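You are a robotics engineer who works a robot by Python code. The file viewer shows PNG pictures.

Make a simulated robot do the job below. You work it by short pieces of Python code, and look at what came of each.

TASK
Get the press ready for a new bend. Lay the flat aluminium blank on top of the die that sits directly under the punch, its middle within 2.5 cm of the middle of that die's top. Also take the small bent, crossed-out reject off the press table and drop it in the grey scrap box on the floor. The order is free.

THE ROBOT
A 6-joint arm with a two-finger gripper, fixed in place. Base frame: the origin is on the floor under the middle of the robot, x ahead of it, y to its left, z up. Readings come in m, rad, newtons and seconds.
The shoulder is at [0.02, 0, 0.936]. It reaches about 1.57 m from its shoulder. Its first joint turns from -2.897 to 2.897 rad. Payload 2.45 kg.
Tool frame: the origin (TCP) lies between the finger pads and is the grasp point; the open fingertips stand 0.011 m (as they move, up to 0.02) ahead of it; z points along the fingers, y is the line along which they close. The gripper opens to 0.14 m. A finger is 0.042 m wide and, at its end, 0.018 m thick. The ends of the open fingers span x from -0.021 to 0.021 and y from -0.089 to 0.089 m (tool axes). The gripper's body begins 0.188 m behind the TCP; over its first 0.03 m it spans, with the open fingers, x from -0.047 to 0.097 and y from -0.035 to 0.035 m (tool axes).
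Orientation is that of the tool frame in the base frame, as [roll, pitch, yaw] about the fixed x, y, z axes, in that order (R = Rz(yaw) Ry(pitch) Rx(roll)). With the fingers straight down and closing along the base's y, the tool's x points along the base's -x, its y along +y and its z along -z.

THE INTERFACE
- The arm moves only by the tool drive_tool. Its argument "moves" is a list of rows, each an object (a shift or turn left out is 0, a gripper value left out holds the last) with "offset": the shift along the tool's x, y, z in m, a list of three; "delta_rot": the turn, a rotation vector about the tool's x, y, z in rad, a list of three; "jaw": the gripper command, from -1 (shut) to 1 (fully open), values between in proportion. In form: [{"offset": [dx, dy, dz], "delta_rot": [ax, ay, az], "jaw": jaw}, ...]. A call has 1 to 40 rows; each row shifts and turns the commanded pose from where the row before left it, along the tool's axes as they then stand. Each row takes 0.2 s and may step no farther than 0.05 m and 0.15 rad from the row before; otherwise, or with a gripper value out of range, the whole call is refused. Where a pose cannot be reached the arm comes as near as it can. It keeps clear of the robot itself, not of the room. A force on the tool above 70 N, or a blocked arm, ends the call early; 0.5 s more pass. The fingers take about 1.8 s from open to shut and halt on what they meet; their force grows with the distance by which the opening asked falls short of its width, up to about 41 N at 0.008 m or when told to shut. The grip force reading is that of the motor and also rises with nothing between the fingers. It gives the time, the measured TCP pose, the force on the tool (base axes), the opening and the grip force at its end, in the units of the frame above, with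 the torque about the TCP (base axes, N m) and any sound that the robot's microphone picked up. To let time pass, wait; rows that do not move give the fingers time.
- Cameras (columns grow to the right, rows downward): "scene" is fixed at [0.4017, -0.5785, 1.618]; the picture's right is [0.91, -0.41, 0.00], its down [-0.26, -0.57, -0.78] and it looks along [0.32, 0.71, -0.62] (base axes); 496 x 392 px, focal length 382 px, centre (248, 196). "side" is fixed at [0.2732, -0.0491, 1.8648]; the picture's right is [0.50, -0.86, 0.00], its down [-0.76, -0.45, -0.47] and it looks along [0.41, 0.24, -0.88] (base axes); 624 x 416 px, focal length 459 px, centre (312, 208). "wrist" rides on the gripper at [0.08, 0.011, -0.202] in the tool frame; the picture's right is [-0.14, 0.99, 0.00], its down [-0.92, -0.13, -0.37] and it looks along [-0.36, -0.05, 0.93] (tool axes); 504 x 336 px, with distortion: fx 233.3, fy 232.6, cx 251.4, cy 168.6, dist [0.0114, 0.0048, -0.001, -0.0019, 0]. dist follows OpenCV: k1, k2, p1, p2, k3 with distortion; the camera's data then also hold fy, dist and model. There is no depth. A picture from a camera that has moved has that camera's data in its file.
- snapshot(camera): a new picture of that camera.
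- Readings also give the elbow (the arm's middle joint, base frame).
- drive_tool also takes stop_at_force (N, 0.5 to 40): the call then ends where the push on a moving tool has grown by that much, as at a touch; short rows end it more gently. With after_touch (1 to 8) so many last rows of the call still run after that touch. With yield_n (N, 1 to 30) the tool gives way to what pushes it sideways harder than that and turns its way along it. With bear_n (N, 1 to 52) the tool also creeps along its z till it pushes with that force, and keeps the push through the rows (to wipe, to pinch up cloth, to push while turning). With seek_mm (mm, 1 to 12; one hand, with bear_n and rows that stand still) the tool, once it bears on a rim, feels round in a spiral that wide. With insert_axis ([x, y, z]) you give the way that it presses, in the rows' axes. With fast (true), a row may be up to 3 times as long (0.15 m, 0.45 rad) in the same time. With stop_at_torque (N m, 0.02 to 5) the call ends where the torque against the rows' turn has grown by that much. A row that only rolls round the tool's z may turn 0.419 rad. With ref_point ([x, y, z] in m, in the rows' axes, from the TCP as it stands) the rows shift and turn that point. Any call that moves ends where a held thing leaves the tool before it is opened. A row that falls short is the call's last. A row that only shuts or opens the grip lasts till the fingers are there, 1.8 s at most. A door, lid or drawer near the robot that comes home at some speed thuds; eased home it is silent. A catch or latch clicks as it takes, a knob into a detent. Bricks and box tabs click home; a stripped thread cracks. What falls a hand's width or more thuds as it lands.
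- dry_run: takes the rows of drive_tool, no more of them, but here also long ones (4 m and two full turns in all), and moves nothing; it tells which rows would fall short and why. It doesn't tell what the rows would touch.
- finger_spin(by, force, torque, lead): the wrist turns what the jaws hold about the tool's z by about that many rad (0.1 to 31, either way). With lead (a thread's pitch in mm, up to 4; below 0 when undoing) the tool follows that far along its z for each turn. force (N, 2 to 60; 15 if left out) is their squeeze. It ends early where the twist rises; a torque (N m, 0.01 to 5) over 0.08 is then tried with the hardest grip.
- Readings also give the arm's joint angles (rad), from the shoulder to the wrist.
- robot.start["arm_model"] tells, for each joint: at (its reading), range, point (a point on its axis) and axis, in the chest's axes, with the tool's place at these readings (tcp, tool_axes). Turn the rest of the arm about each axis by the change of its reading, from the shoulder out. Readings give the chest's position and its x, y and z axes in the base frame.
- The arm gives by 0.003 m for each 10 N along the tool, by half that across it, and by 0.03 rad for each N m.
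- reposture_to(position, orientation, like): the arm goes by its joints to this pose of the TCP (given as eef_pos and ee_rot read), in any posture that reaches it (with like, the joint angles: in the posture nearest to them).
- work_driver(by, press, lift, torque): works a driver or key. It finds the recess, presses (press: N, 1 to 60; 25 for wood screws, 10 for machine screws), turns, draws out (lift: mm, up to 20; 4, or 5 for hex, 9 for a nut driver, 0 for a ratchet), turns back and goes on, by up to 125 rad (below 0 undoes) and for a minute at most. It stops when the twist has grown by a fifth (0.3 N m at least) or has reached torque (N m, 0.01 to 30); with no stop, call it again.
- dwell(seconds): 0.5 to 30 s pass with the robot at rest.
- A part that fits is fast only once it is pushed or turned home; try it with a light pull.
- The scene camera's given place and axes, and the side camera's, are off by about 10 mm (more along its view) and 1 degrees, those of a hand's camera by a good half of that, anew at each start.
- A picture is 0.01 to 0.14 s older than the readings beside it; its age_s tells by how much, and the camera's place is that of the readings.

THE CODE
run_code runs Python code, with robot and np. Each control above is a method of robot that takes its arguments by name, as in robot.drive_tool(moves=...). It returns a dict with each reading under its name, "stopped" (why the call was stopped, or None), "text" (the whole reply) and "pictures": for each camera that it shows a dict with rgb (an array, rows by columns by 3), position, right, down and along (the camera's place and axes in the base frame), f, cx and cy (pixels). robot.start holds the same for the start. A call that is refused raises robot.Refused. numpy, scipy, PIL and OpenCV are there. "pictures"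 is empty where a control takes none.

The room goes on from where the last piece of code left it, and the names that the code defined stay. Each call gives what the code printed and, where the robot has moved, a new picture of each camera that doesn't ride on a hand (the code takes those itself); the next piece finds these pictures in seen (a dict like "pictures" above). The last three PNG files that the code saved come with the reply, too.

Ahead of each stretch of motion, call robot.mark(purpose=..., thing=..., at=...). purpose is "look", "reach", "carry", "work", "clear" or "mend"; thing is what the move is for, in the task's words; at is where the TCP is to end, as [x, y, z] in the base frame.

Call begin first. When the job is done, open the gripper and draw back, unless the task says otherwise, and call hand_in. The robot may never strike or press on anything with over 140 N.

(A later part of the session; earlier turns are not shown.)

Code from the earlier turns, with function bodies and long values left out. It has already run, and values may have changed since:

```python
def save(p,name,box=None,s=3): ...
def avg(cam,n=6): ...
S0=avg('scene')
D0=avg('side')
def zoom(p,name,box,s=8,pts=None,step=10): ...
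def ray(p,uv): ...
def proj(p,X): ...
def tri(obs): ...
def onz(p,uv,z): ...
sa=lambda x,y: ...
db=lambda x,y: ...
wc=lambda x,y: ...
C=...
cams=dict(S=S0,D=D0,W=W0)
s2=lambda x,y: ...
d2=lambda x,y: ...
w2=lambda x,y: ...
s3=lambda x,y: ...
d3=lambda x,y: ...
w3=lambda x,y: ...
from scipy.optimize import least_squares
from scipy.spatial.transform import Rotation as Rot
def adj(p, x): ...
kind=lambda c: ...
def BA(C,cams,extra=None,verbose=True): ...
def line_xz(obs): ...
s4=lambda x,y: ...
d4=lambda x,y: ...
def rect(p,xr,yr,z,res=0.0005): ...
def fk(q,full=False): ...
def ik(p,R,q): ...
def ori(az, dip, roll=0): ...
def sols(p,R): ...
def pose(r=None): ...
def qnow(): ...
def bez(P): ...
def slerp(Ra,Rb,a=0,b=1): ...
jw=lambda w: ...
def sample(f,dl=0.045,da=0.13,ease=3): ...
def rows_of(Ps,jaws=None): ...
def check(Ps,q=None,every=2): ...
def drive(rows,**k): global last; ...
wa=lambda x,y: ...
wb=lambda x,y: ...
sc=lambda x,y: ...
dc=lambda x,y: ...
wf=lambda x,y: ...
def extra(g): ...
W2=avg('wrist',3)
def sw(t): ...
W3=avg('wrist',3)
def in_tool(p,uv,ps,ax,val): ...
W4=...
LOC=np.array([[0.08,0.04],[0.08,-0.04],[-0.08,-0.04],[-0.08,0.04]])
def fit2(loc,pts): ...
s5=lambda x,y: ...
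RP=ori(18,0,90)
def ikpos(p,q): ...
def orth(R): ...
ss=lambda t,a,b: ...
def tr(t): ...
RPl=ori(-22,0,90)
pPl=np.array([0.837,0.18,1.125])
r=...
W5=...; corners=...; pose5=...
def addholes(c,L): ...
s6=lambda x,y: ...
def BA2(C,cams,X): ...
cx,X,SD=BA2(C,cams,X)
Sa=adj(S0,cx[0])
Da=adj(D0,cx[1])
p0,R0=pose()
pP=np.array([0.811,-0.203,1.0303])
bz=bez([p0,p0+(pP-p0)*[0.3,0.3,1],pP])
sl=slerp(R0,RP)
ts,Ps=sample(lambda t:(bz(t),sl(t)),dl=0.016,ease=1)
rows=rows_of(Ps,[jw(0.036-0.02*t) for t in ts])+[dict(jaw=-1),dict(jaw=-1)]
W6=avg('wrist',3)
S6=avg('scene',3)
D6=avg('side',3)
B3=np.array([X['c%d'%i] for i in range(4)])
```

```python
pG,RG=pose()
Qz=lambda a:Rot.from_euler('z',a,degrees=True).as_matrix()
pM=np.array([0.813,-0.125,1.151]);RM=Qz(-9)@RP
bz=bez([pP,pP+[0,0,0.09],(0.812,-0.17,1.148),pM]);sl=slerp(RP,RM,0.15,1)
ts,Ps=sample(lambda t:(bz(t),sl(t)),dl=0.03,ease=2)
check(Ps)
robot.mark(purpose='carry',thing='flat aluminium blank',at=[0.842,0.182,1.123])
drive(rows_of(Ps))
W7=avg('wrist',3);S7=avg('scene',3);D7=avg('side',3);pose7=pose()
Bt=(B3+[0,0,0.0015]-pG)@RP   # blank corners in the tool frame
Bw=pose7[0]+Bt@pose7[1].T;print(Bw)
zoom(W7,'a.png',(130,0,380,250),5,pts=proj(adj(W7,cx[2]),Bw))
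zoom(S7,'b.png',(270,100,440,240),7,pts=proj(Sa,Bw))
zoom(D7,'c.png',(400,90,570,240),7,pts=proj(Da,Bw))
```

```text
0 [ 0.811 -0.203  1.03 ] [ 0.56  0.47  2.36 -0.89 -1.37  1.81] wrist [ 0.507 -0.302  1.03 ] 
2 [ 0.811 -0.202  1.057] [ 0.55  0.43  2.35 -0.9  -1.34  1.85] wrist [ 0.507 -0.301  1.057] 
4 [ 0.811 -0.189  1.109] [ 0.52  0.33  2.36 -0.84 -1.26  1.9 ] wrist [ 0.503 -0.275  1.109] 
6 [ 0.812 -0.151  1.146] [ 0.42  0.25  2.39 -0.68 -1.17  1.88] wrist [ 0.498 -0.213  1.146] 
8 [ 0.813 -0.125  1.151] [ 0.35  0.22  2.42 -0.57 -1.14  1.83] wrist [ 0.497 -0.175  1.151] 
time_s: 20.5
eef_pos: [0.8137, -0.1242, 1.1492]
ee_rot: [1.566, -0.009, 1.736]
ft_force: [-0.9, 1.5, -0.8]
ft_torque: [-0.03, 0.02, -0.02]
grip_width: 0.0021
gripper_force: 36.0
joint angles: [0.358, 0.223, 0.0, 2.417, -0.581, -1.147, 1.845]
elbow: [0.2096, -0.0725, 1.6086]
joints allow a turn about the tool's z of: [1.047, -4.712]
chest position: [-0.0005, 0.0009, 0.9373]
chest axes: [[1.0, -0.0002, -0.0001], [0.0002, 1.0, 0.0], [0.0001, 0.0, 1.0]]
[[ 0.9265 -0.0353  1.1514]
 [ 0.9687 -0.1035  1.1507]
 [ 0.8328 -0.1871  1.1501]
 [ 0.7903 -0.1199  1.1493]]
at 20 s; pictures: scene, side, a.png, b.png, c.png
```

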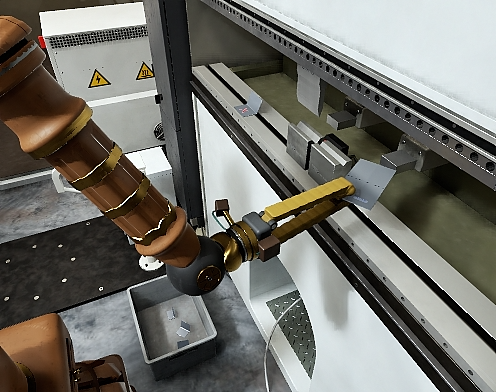

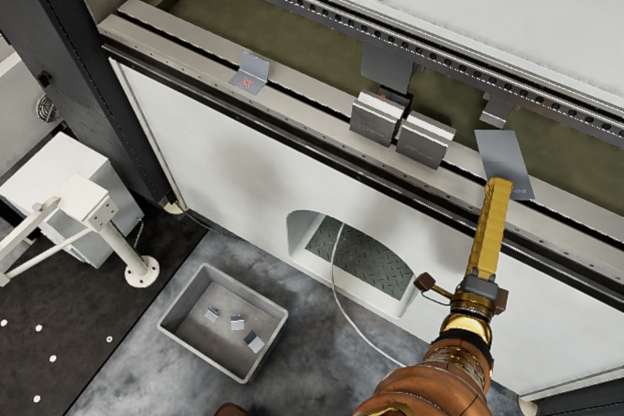

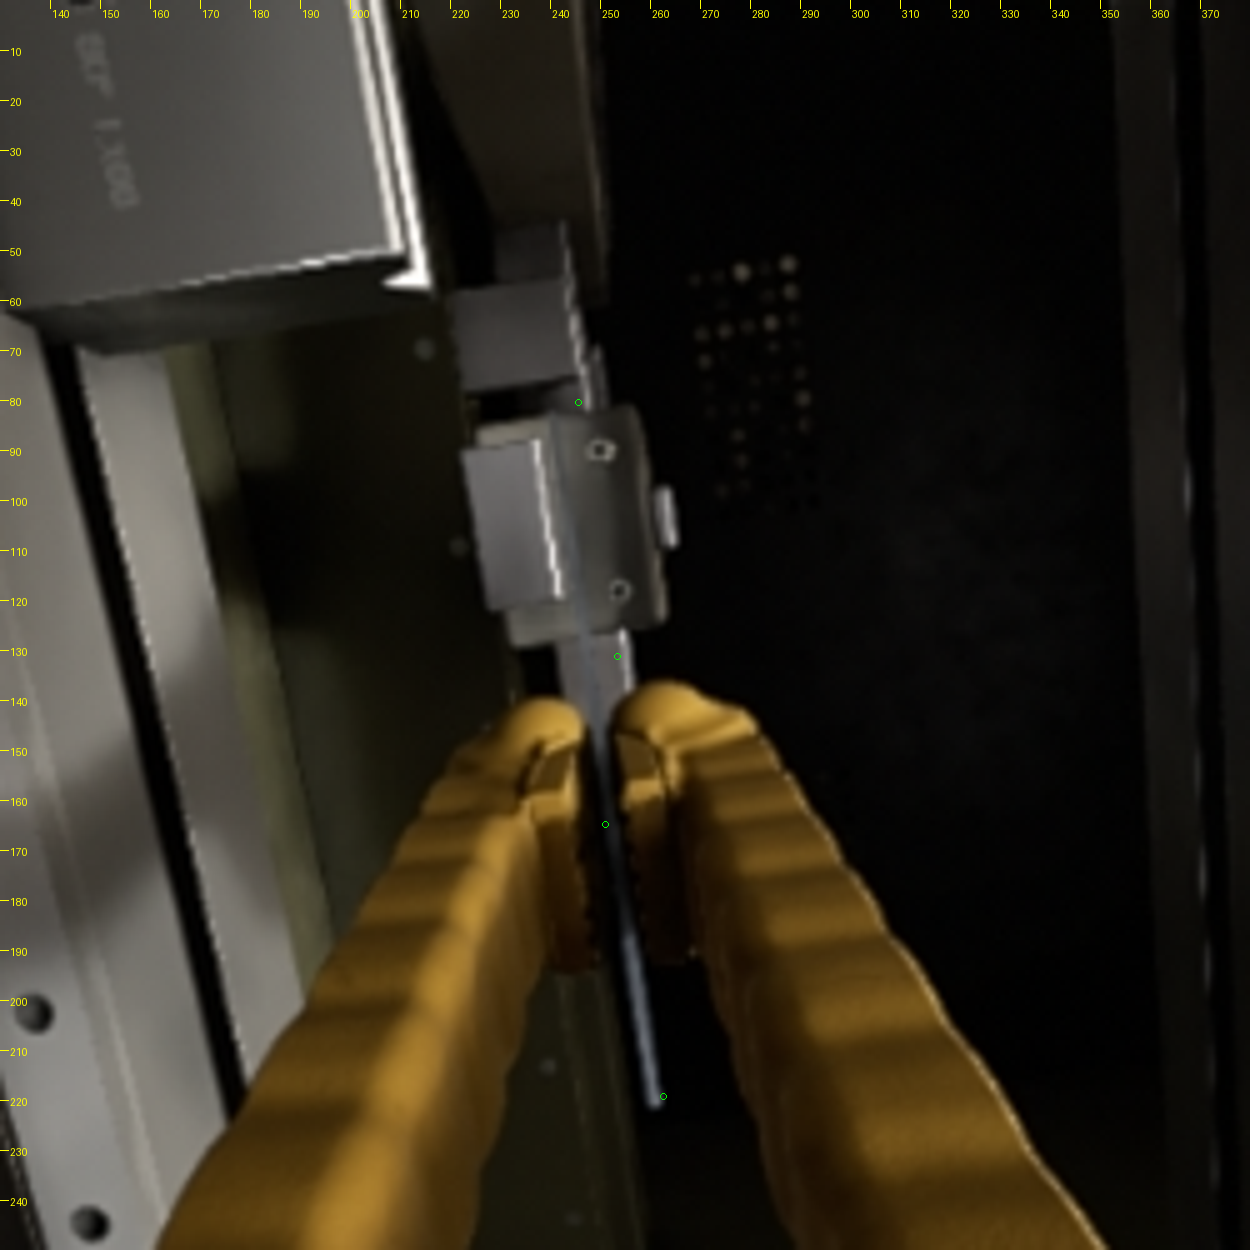

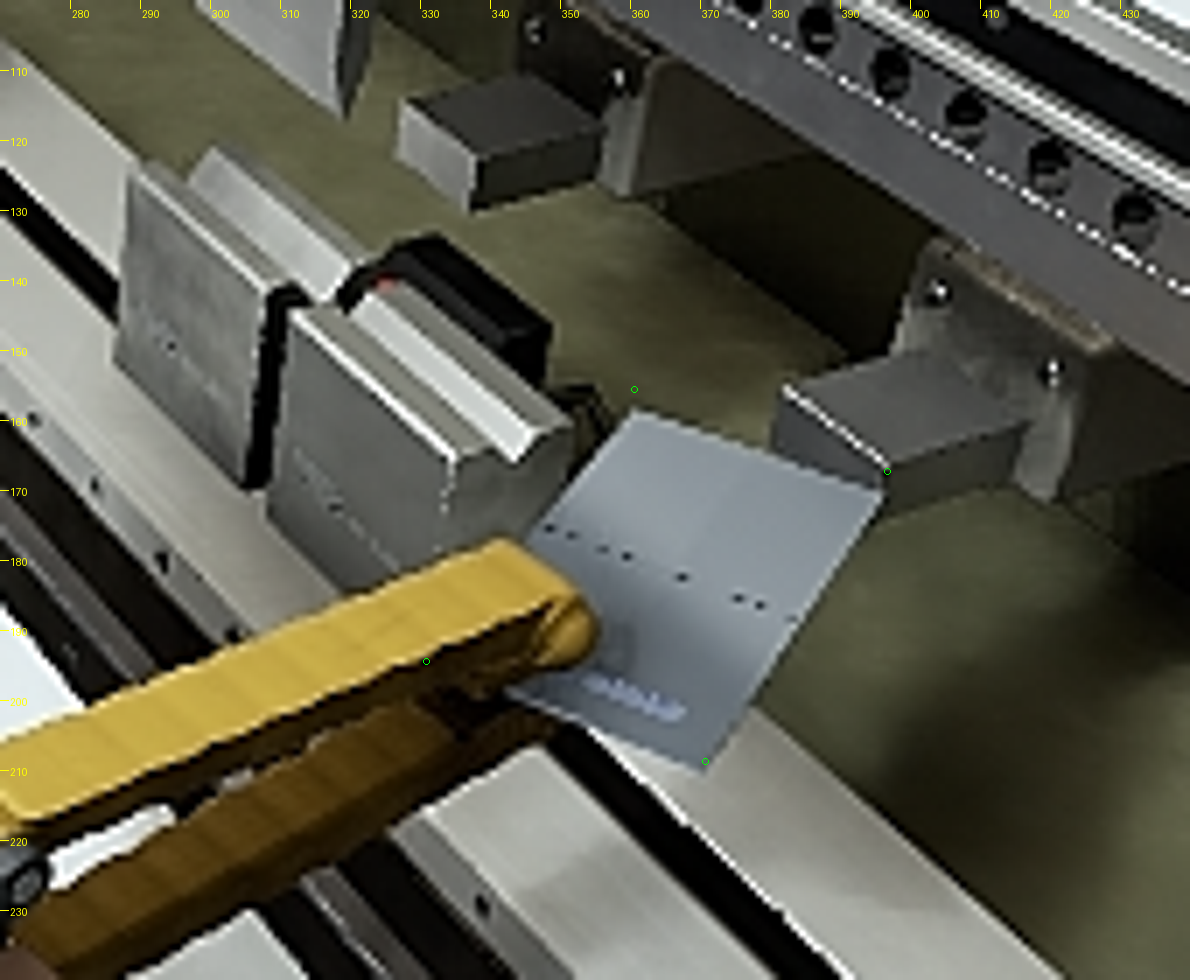

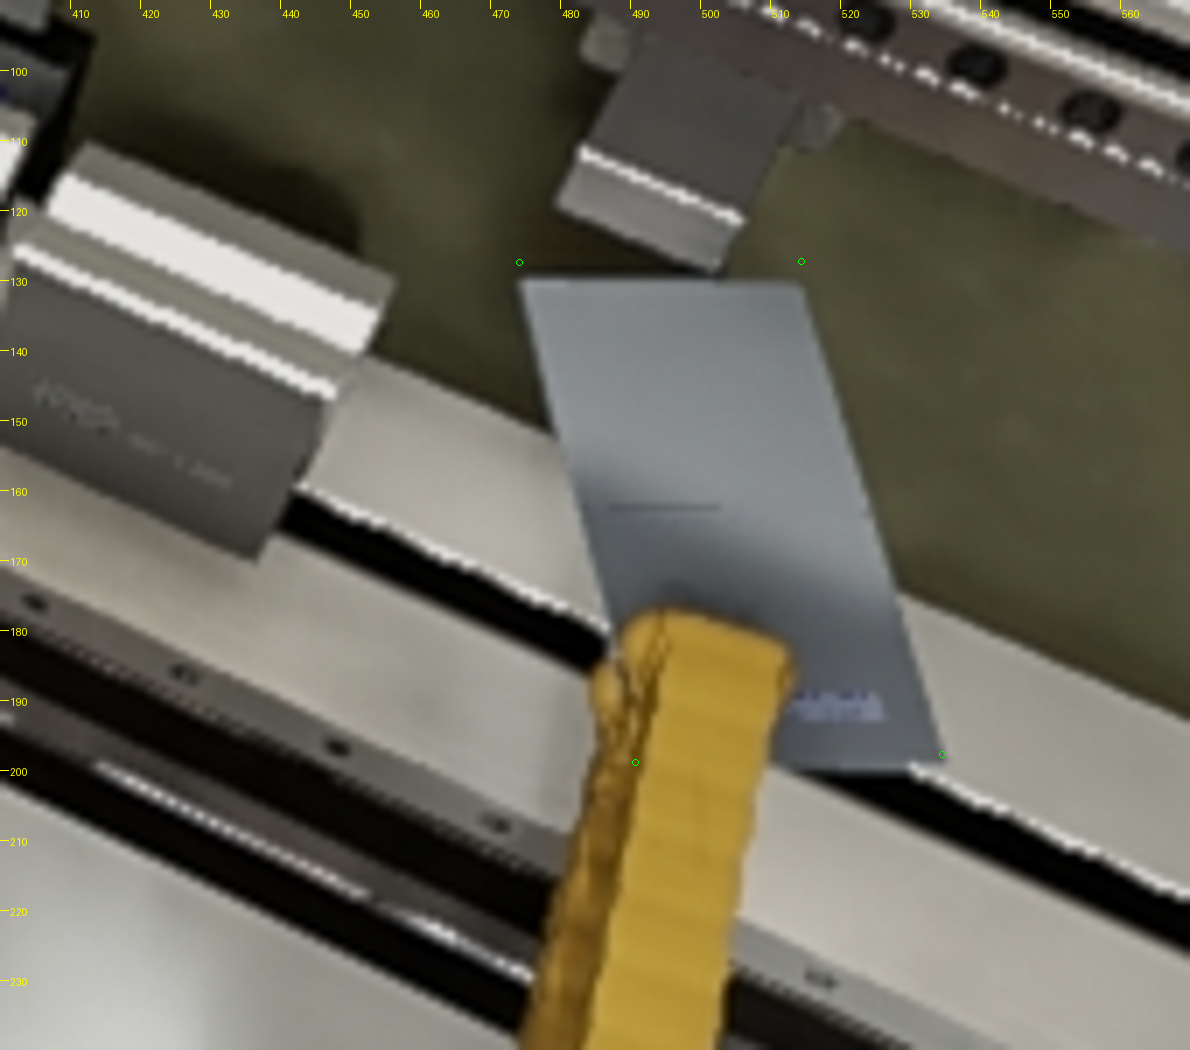

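```python
s7=lambda x,y:(270+x/7,100+y/7);d7=lambda x,y:(400+x/7,90+y/7);w7=lambda x,y:(130+x/5,y/5)
L3=np.c_[LOC,np.zeros(4)]
def fit6(obs,x0):
    def res(x):
        Pw=Rot.from_euler('xyz',x[3:]).apply(L3)+x[:3]
        return np.concatenate([proj(p,Pw[i])[0]-uv for p,i,uv in obs])
    s=least_squares(res,x0);print('centre',s.x[:3],'rpy',np.degrees(s.x[3:]),'res',np.abs(s.fun).max())
    return s.x[:3],Rot.from_euler('xyz',s.x[3:]).as_matrix()
W7a=adj(W7,cx[2])
cb,Rb=fit6([(Sa,0,s7(634,408)),(Sa,1,s7(885,492)),(Sa,2,s7(704,770)),(Da,0,d7(518,279)),(Da,1,d7(801,284)),(Da,2,d7(947,769)),(W7a,2,w7(659,1107)),(W7a,0,w7(554,412))],[0.88,-0.11,1.146,0,0,0.55])
pT,RT=pose7
# measured tool pose that would lay the blank level on the die, line along the groove
tgt=np.array([0.905,0.1584,1.123])
Rpl=Rb.T@RT;ppl=tgt+Rb.T@(pT-cb);print(ppl,Rpl)
print('backgauge1',onz(Sa,s7(398,101),1.134),onz(Sa,s7(478,160),1.134), tri([(Sa,np.array(sa(760,701))),(Da,np.array(db(1027,579))),(W7a,np.array(w7(560,597)))]))
pH=ppl+[0,0,0.009]
bz=bez([pT,(0.815,0.0,1.153),(0.83,0.17,1.155),pH+[0,0,0.018],pH]);sl=slerp(RT,Rpl,0,0.8)
ts,Ps=sample(lambda t:(bz(t),sl(t)),dl=0.03,ease=2)
for p,R in Ps:
    Bw=p+((L3@Rb.T+cb-pT)@RT)@R.T
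    print(p,'blank z %.3f..%.3f xmax %.3f'%(Bw[:,2].min(),Bw[:,2].max(),Bw[:,0].max()))
check(Ps);rows=rows_of(Ps);print(robot.dry_run(moves=rows)['text'])
```

```text
centre [ 0.8785 -0.113   1.147 ] rpy [ 0.5622  1.6682 31.3302] res 0.5852783315431793
[0.8438 0.1825 1.1232] [[ 0.372  -0.0369  0.9275]
 [ 0.9282  0.0032 -0.3721]
 [ 0.0107  0.9993  0.0355]]
backgauge1 [0.9899 0.188  1.134 ] [0.9904 0.1358 1.134 ] (array([ 0.9901, -0.0844,  1.1343]), [array([-0. , -0.2]), array([-0.5, -0.2]), array([-0.1,  0.9])])
[ 0.8137 -0.1242  1.1492] blank z 1.144..1.150 xmax 0.968
[ 0.8138 -0.1145  1.1495] blank z 1.145..1.150 xmax 0.968
[ 0.8143 -0.0952  1.15  ] blank z 1.145..1.150 xmax 0.969
[ 0.8152 -0.0662  1.1507] blank z 1.146..1.151 xmax 0.970
[ 0.8166 -0.0372  1.1513] blank z 1.147..1.152 xmax 0.972
[ 0.8183 -0.0082  1.1518] blank z 1.148..1.152 xmax 0.973
[0.8203 0.0208 1.1522] blank z 1.149..1.152 xmax 0.975
[0.8227 0.0497 1.1523] blank z 1.149..1.153 xmax 0.977
[0.8255 0.0786 1.1522] blank z 1.150..1.152 xmax 0.979
[0.8288 0.1074 1.1517] blank z 1.150..1.152 xmax 0.980
[0.8328 0.1361 1.1504] blank z 1.149..1.150 xmax 0.982
[0.8381 0.1645 1.147 ] blank z 1.146..1.147 xmax 0.983
[0.8422 0.1795 1.1409] blank z 1.141..1.141 xmax 0.983
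[0.8438 0.1825 1.1322] blank z 1.132..1.132 xmax 0.985
0 [ 0.814 -0.124  1.149] [ 0.36  0.23  2.42 -0.58 -1.15  1.84] wrist [ 0.498 -0.177  1.148] 
2 [ 0.814 -0.095  1.15 ] [ 0.28  0.21  2.44 -0.45 -1.13  1.78] wrist [ 0.497 -0.135  1.148] 
4 [ 0.817 -0.037  1.151] [ 0.11  0.2   2.47 -0.18 -1.11  1.66] wrist [ 0.497 -0.054  1.148] 
6 [0.82  0.021 1.152] [-0.06  0.2   2.46  0.09 -1.11  1.53] wrist [0.5   0.029 1.147] 
8 [0.826 0.079 1.152] [-0.23  0.22  2.43  0.38 -1.14  1.4 ] wrist [0.508 0.115 1.146] 
10 [0.833 0.136 1.15 ] [-0.39  0.27  2.36  0.68 -1.19  1.27] wrist [0.521 0.209 1.142] 
12 [0.842 0.179 1.141] [-0.51  0.35  2.26  0.95 -1.28  1.16] wrist [0.545 0.299 1.13 ] 
13 [0.844 0.183 1.132] [-0.52  0.36  2.26  0.95 -1.29  1.17] wrist [0.547 0.302 1.121] 
every row is in reach
at 20 s; pictures: scene, side
```

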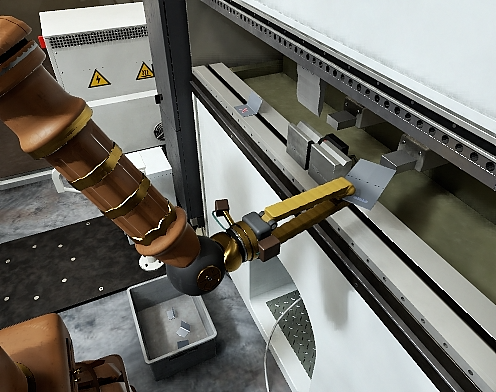

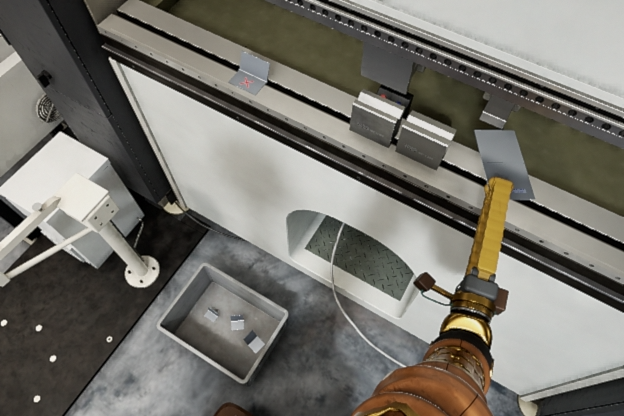

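```python
robot.mark(purpose='carry',thing='flat aluminium blank',at=ppl.round(3).tolist())
drive(rows)
W8=avg('wrist',3);S8=avg('scene',3);D8=avg('side',3);pose8=pose()
Bh=(L3@Rb.T+cb-pT)@RT
Bw=pose8[0]+Bh@pose8[1].T;print(Bw)
zoom(W8,'a.png',(110,20,380,290),4.5,pts=proj(adj(W8,cx[2]),np.vstack([Bw]+[X[k] for k in('d1_tnl','d1_tnr','p_l','p_r','d1_bnl','d1_bnr')])))
zoom(S8,'b.png',(240,80,380,190),8,pts=proj(Sa,Bw))
zoom(D8,'c.png',(310,40,470,180),7,pts=proj(Da,Bw))
```

```text
time_s: 23.5
eef_pos: [0.8434, 0.1818, 1.13]
ee_rot: [1.533, -0.003, 1.193]
ft_force: [-0.2, 1.3, -1.1]
ft_torque: [-0.03, 0.04, -0.03]
grip_width: 0.0021
gripper_force: 36.6
joint angles: [-0.518, 0.363, 0.0, 2.265, 0.948, -1.293, 1.166]
elbow: [0.2735, 0.1459, 1.5737]
joints allow a turn about the tool's z of: [1.745, -4.014]
chest position: [-0.0005, 0.001, 0.9373]
chest axes: [[1.0, -0.0002, -0.0001], [0.0002, 1.0, -0.0001], [0.0001, 0.0001, 1.0]]
[[0.9846 0.1982 1.1296]
 [0.9848 0.1182 1.1302]
 [0.8248 0.1176 1.1303]
 [0.8246 0.1976 1.1297]]
at 23 s; pictures: scene, side, a.png, b.png, c.png
```

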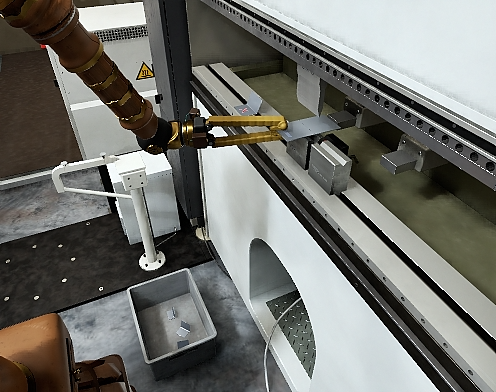

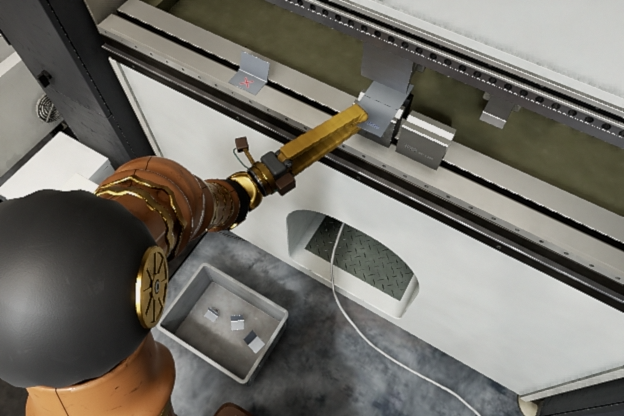

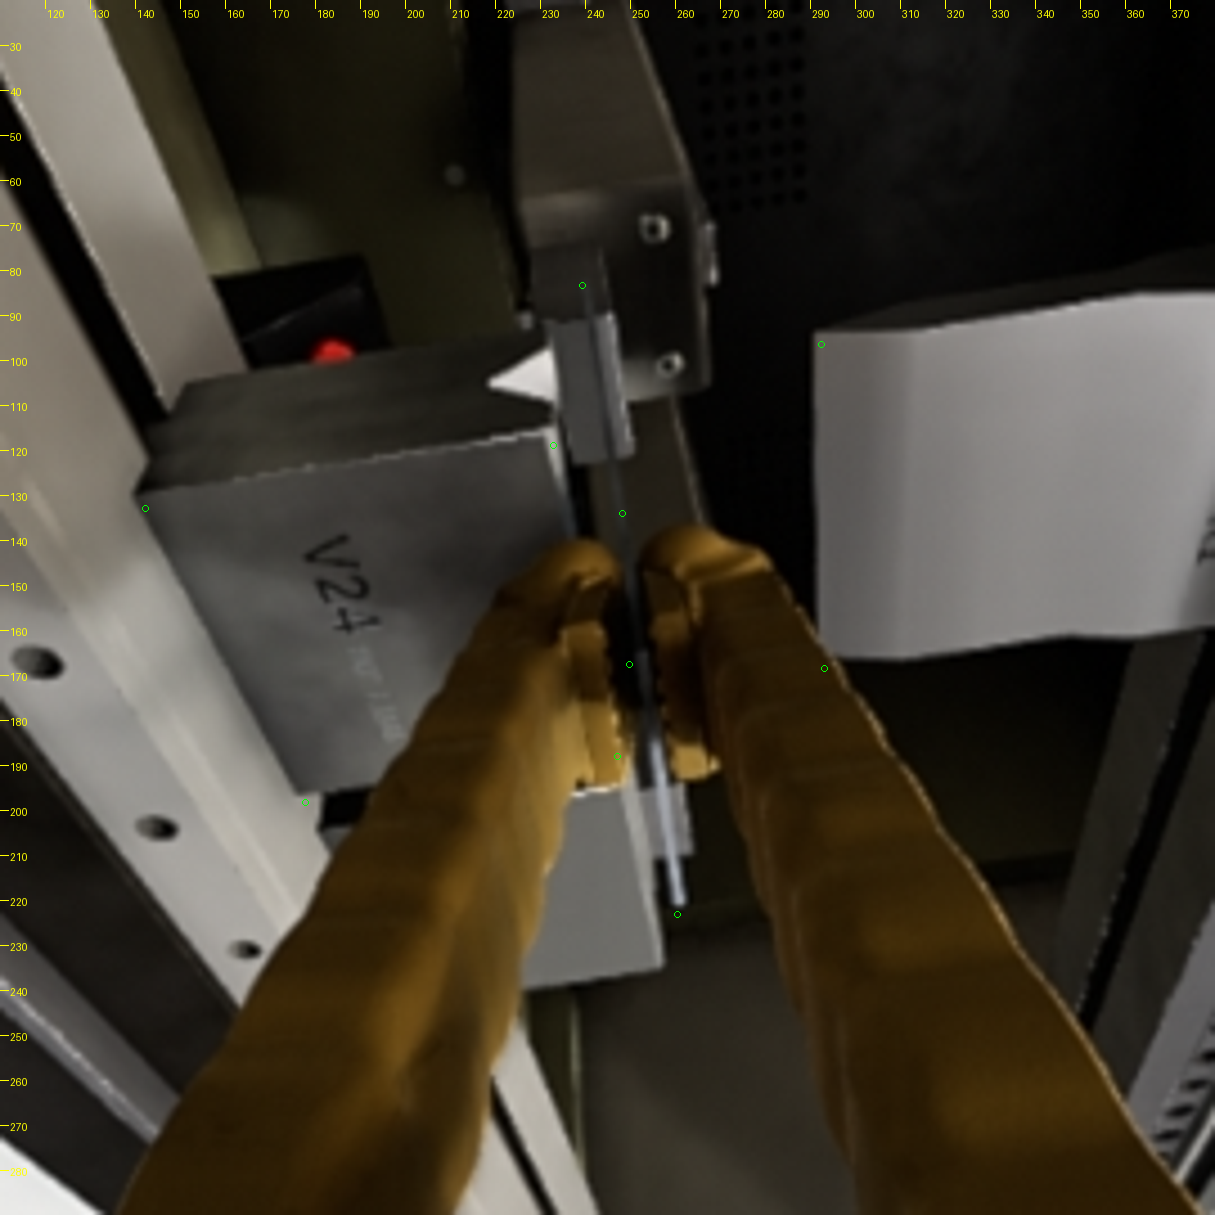

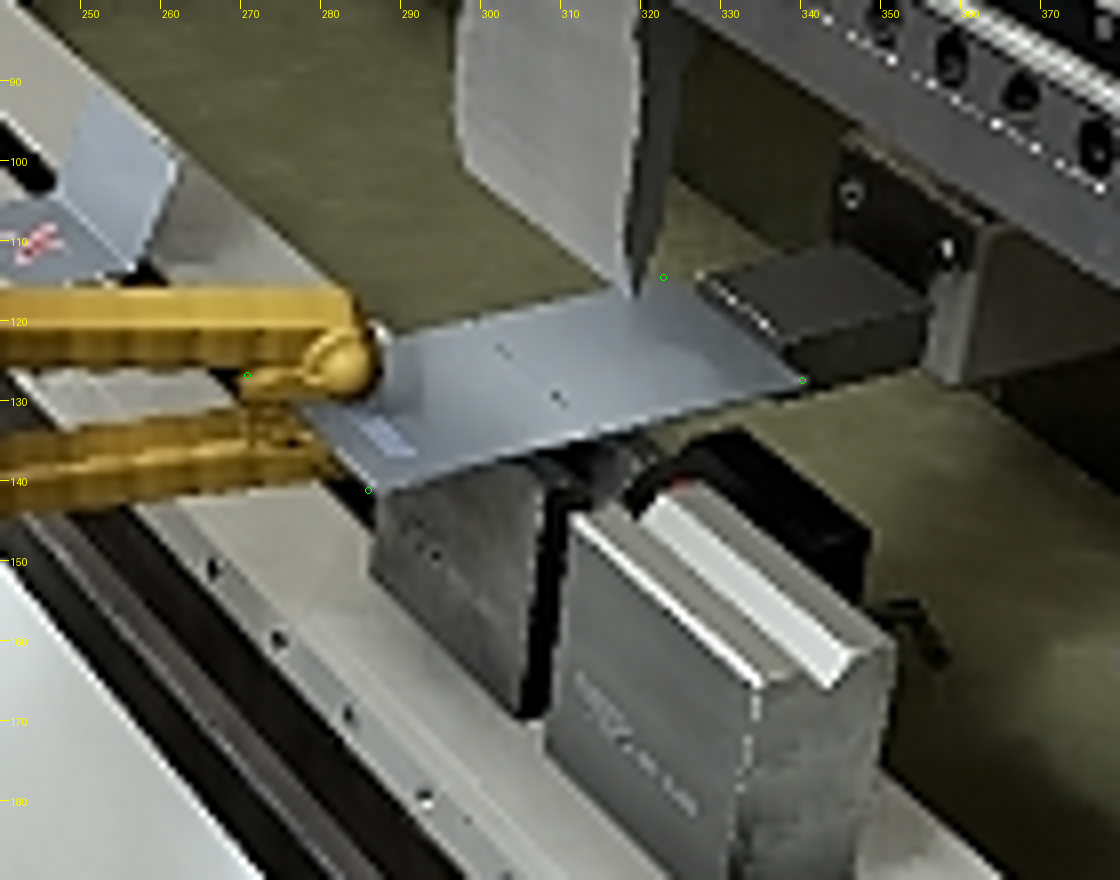

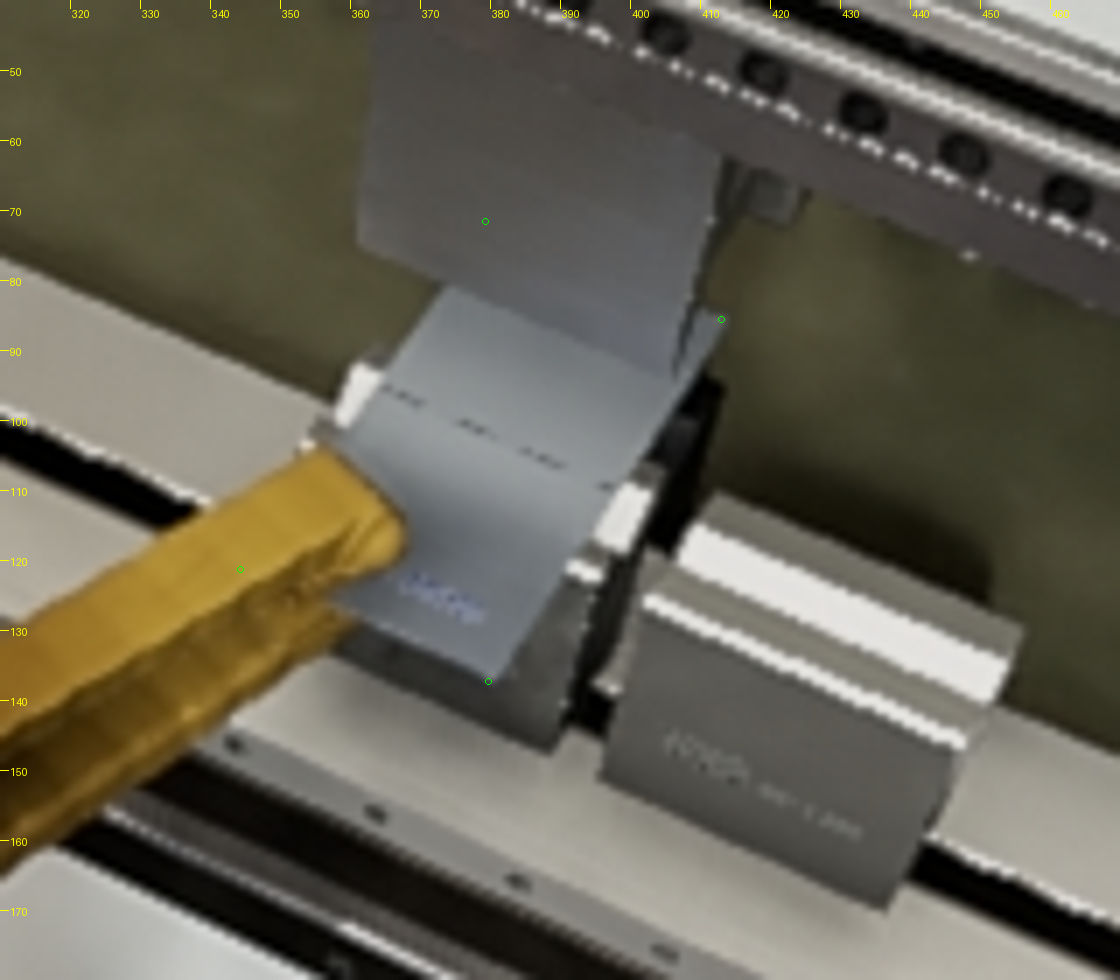

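```python
p0,R0=pose()
robot.mark(purpose='carry',thing='flat aluminium blank',at=[0.8434,0.182,1.122])
drive([dict(offset=(R0.T@np.array([0,0.0002,-0.0021])).tolist()) for i in range(4)],stop_at_force=2.5)
W9=avg('wrist',3)
W9b=dict(W9);W9b['rgb']=(255*(W9['rgb']/255.)**0.6).astype(np.uint8)
zoom(W9b,'a.png',(190,60,310,240),7)
```

```text
time_s: 24.6
eef_pos: [0.8431, 0.1829, 1.1218]
ee_rot: [1.535, -0.005, 1.183]
ft_force: [0.2, -0.7, -0.7]
ft_torque: [-0.01, 0.02, -0.04]
grip_width: 0.0021
gripper_force: 36.6
joint angles: [-0.524, 0.375, 0.0, 2.264, 0.958, -1.306, 1.171]
elbow: [0.2813, 0.1481, 1.5715]
joints allow a turn about the tool's z of: [1.745, -4.189]
chest position: [-0.0005, 0.001, 0.9373]
chest axes: [[1.0, -0.0002, -0.0001], [0.0002, 1.0, -0.0001], [0.0001, 0.0001, 1.0]]
at 25 s; pictures: scene, side, a.png
```

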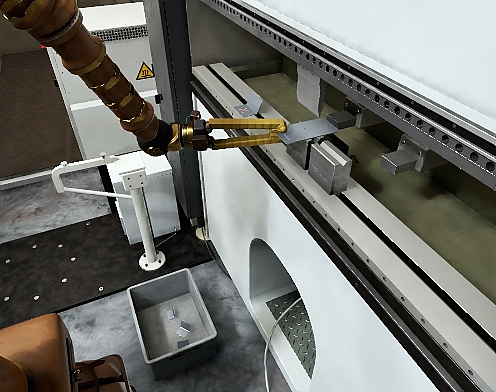

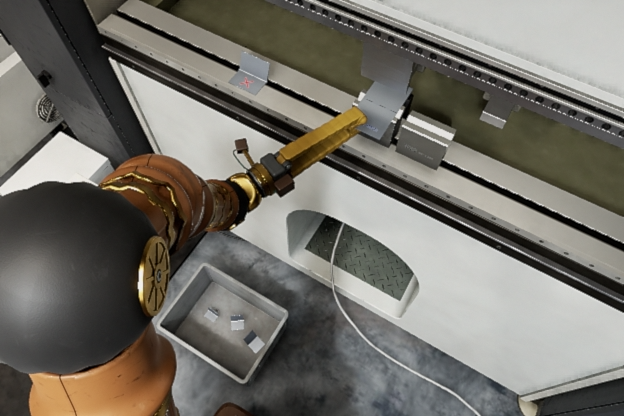

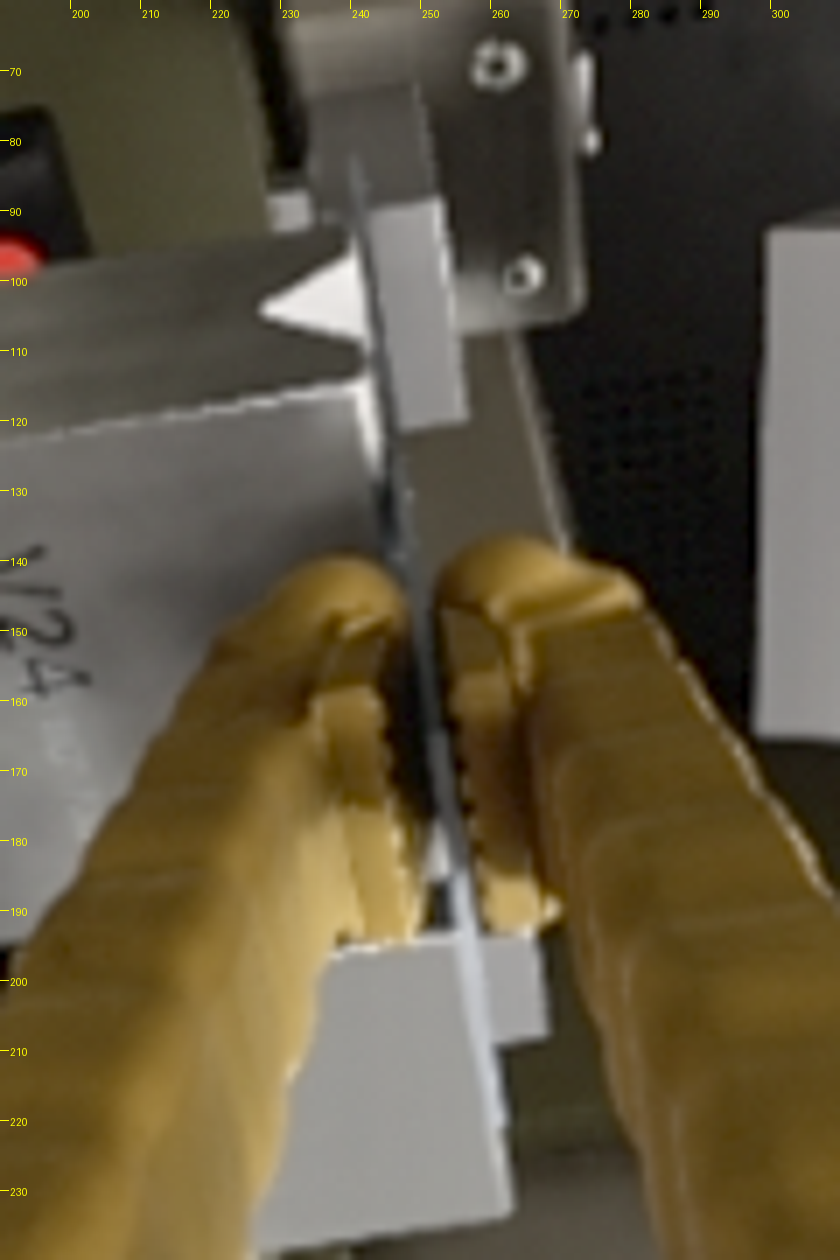

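```python
p0,R0=pose()
RR=ori(0,28);pR=np.array([0.915,0.4895,1.061]);pRpre=pR-0.055*RR[:,2]
bz=bez([p0,p0+[-0.09,0.045,0],(0.76,0.42,1.135),pRpre-0.06*RR[:,2],pRpre]);sl=slerp(R0,RR)
f=lambda t:(bz(t),sl(ss(t,0.2,0.92)))
ts,Ps=sample(f,dl=0.036,da=0.14,ease=2)
ws=[0.028+(0.118-0.028)*ss(t,0.3,0.8) for t in ts]
ok=True
for t,(p,R),w in zip(ts,Ps,ws):
    cs=np.array([p+R@np.array([a,b*(w/2+0.019),c]) for a in(-.021,.021) for b in(-1,1) for c in (0.02,-0.03)])
    print(round(t,2),p,'rot %.2f'%Rot.from_matrix(R0.T@R).magnitude(),'zmin %.3f xmax %.3f ymin %.3f'%(cs[:,2].min(),cs[:,0].max(),cs[:,1].min()))
    if t>0.24 and cs[:,0].max()>0.815 and cs[:,1].min()<0.22: ok=False
check(Ps);rows=rows_of(Ps,[jw(w) for w in ws]);r=robot.dry_run(moves=rows)['text'];print(r,ok)
if ok and r.startswith('every'):
    n=int(np.searchsorted(ts,0.2))
    robot.mark(purpose='clear',thing='flat aluminium blank',at=Ps[n][0].round(3).tolist())
    drive([dict(jaw=jw(0.028))]+rows[:n])
    robot.mark(purpose='reach',thing='bent, crossed-out reject',at=pR.tolist())
    drive(rows[n:])
    W10=avg('wrist',3);S10=avg('scene',3);D10=avg('side',3);pose10=pose()
    RJ=np.array([X[k] for k in ('r_nl','r_nr','r_bl','r_br','r_tl','r_tr','r_x')])
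    zoom(W10,'a.png',(0,0,504,336),3,pts=proj(adj(W10,cx[2]),RJ),step=20)
    zoom(S10,'b.png',(210,70,380,190),7,pts=proj(Sa,np.vstack([RJ,corners([0.907,0.1584],0,1.123)])))
    zoom(D10,'c.png',(310,40,470,180),7,pts=proj(Da,corners([0.907,0.1584],0,1.123)))
```

```text
0.0 [0.8431 0.1829 1.1218] rot 0.00 zmin 1.088 xmax 0.871 ymin 0.156
0.03 [0.8333 0.1887 1.1219] rot 0.00 zmin 1.088 xmax 0.861 ymin 0.161
0.09 [0.8165 0.204  1.1223] rot 0.00 zmin 1.088 xmax 0.844 ymin 0.177
0.17 [0.7982 0.2328 1.1232] rot 0.00 zmin 1.089 xmax 0.826 ymin 0.206
0.24 [0.7869 0.2651 1.1241] rot 0.02 zmin 1.090 xmax 0.814 ymin 0.237
0.32 [0.7809 0.2982 1.1246] rot 0.13 zmin 1.089 xmax 0.807 ymin 0.268
0.37 [0.7793 0.3239 1.1246] rot 0.26 zmin 1.085 xmax 0.806 ymin 0.291
0.42 [0.7797 0.3445 1.1242] rot 0.39 zmin 1.080 xmax 0.807 ymin 0.307
0.46 [0.7811 0.3624 1.1237] rot 0.53 zmin 1.074 xmax 0.809 ymin 0.321
0.5 [0.7834 0.3786 1.1229] rot 0.66 zmin 1.069 xmax 0.812 ymin 0.332
0.54 [0.7865 0.3936 1.1219] rot 0.79 zmin 1.066 xmax 0.815 ymin 0.341
0.57 [0.7901 0.4075 1.1206] rot 0.93 zmin 1.063 xmax 0.821 ymin 0.349
0.61 [0.7945 0.4207 1.1191] rot 1.06 zmin 1.062 xmax 0.827 ymin 0.356
0.65 [0.7996 0.4332 1.1172] rot 1.19 zmin 1.062 xmax 0.833 ymin 0.363
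0.69 [0.8056 0.4452 1.1149] rot 1.32 zmin 1.064 xmax 0.840 ymin 0.370
0.73 [0.8129 0.4568 1.112 ] rot 1.46 zmin 1.067 xmax 0.846 ymin 0.378
0.78 [0.8222 0.4683 1.1081] rot 1.59 zmin 1.070 xmax 0.853 ymin 0.388
0.86 [0.8373 0.4809 1.1014] rot 1.72 zmin 1.071 xmax 0.866 ymin 0.402
0.95 [0.8564 0.4885 1.0921] rot 1.76 zmin 1.064 xmax 0.884 ymin 0.411
1.0 [0.8664 0.4895 1.0868] rot 1.76 zmin 1.059 xmax 0.894 ymin 0.411
0 [0.843 0.183 1.122] [-0.52  0.38  2.26  0.96 -1.31  1.17] wrist [0.547 0.304 1.11 ] 
2 [0.816 0.204 1.122] [-0.57  0.37  2.29  1.   -1.33  1.17] wrist [0.52  0.325 1.111] 
4 [0.787 0.265 1.124] [-0.68  0.37  2.27  1.1  -1.37  1.11] wrist [0.49  0.384 1.113] 
6 [0.779 0.324 1.125] [-0.74  0.37  2.25  1.08 -1.31  0.88] wrist [0.472 0.414 1.122] 
8 [0.781 0.362 1.124] [-0.76  0.35  2.24  1.04 -1.22  0.62] wrist [0.467 0.423 1.138] 
10 [0.786 0.394 1.122] [-0.76  0.33  2.21  1.02 -1.09  0.35] wrist [0.471 0.428 1.16 ] 
12 [0.795 0.421 1.119] [-0.75  0.31  2.17  1.05 -0.95  0.05] wrist [0.482 0.436 1.186] 
14 [0.806 0.445 1.115] [-0.75  0.3   2.11  1.13 -0.81 -0.29] wrist [0.501 0.448 1.213] 
16 [0.822 0.468 1.108] [-0.74  0.32  2.03  1.28 -0.69 -0.7 ] wrist [0.53  0.467 1.239] 
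18 [0.856 0.489 1.092] [-0.72  0.37  1.93  1.41 -0.63 -0.98] wrist [0.574 0.489 1.242] 
19 [0.866 0.49  1.087] [-0.71  0.38  1.92  1.4  -0.63 -0.98] wrist [0.584 0.489 1.237] 
every row is in reach True
time_s: 26.7
eef_pos: [0.7849, 0.2655, 1.124]
ee_rot: [1.535, 0.011, 1.191]
ft_force: [1.0, -0.3, -0.7]
ft_torque: [0.0, -0.01, -0.04]
grip_width: 0.028
gripper_force: 0.0
joint angles: [-0.686, 0.37, 0.0, 2.265, 1.105, -1.367, 1.112]
elbow: [0.2491, 0.1889, 1.5691]
joints allow a turn about the tool's z of: [1.745, -4.014]
chest position: [-0.0005, 0.001, 0.9373]
chest axes: [[1.0, -0.0002, -0.0001], [0.0002, 1.0, -0.0001], [0.0001, 0.0001, 1.0]]
time_s: 30.2
eef_pos: [0.8653, 0.4903, 1.0857]
ee_rot: [-3.138, 1.085, -3.133]
ft_force: [-0.7, -0.7, -0.4]
ft_torque: [0.01, -0.01, -0.02]
grip_width: 0.1181
gripper_force: 0.0
joint angles: [-0.716, 0.38, 0.0, 1.923, 1.395, -0.627, -0.976]
elbow: [0.2499, 0.1991, 1.5697]
joints allow a turn about the tool's z of: [4.014, -1.92]
chest position: [-0.0005, 0.001, 0.9373]
chest axes: [[1.0, -0.0002, -0.0001], [0.0002, 1.0, -0.0001], [0.0001, 0.0001, 1.0]]
at 30 s; pictures: scene, side, a.png, b.png, c.png
```

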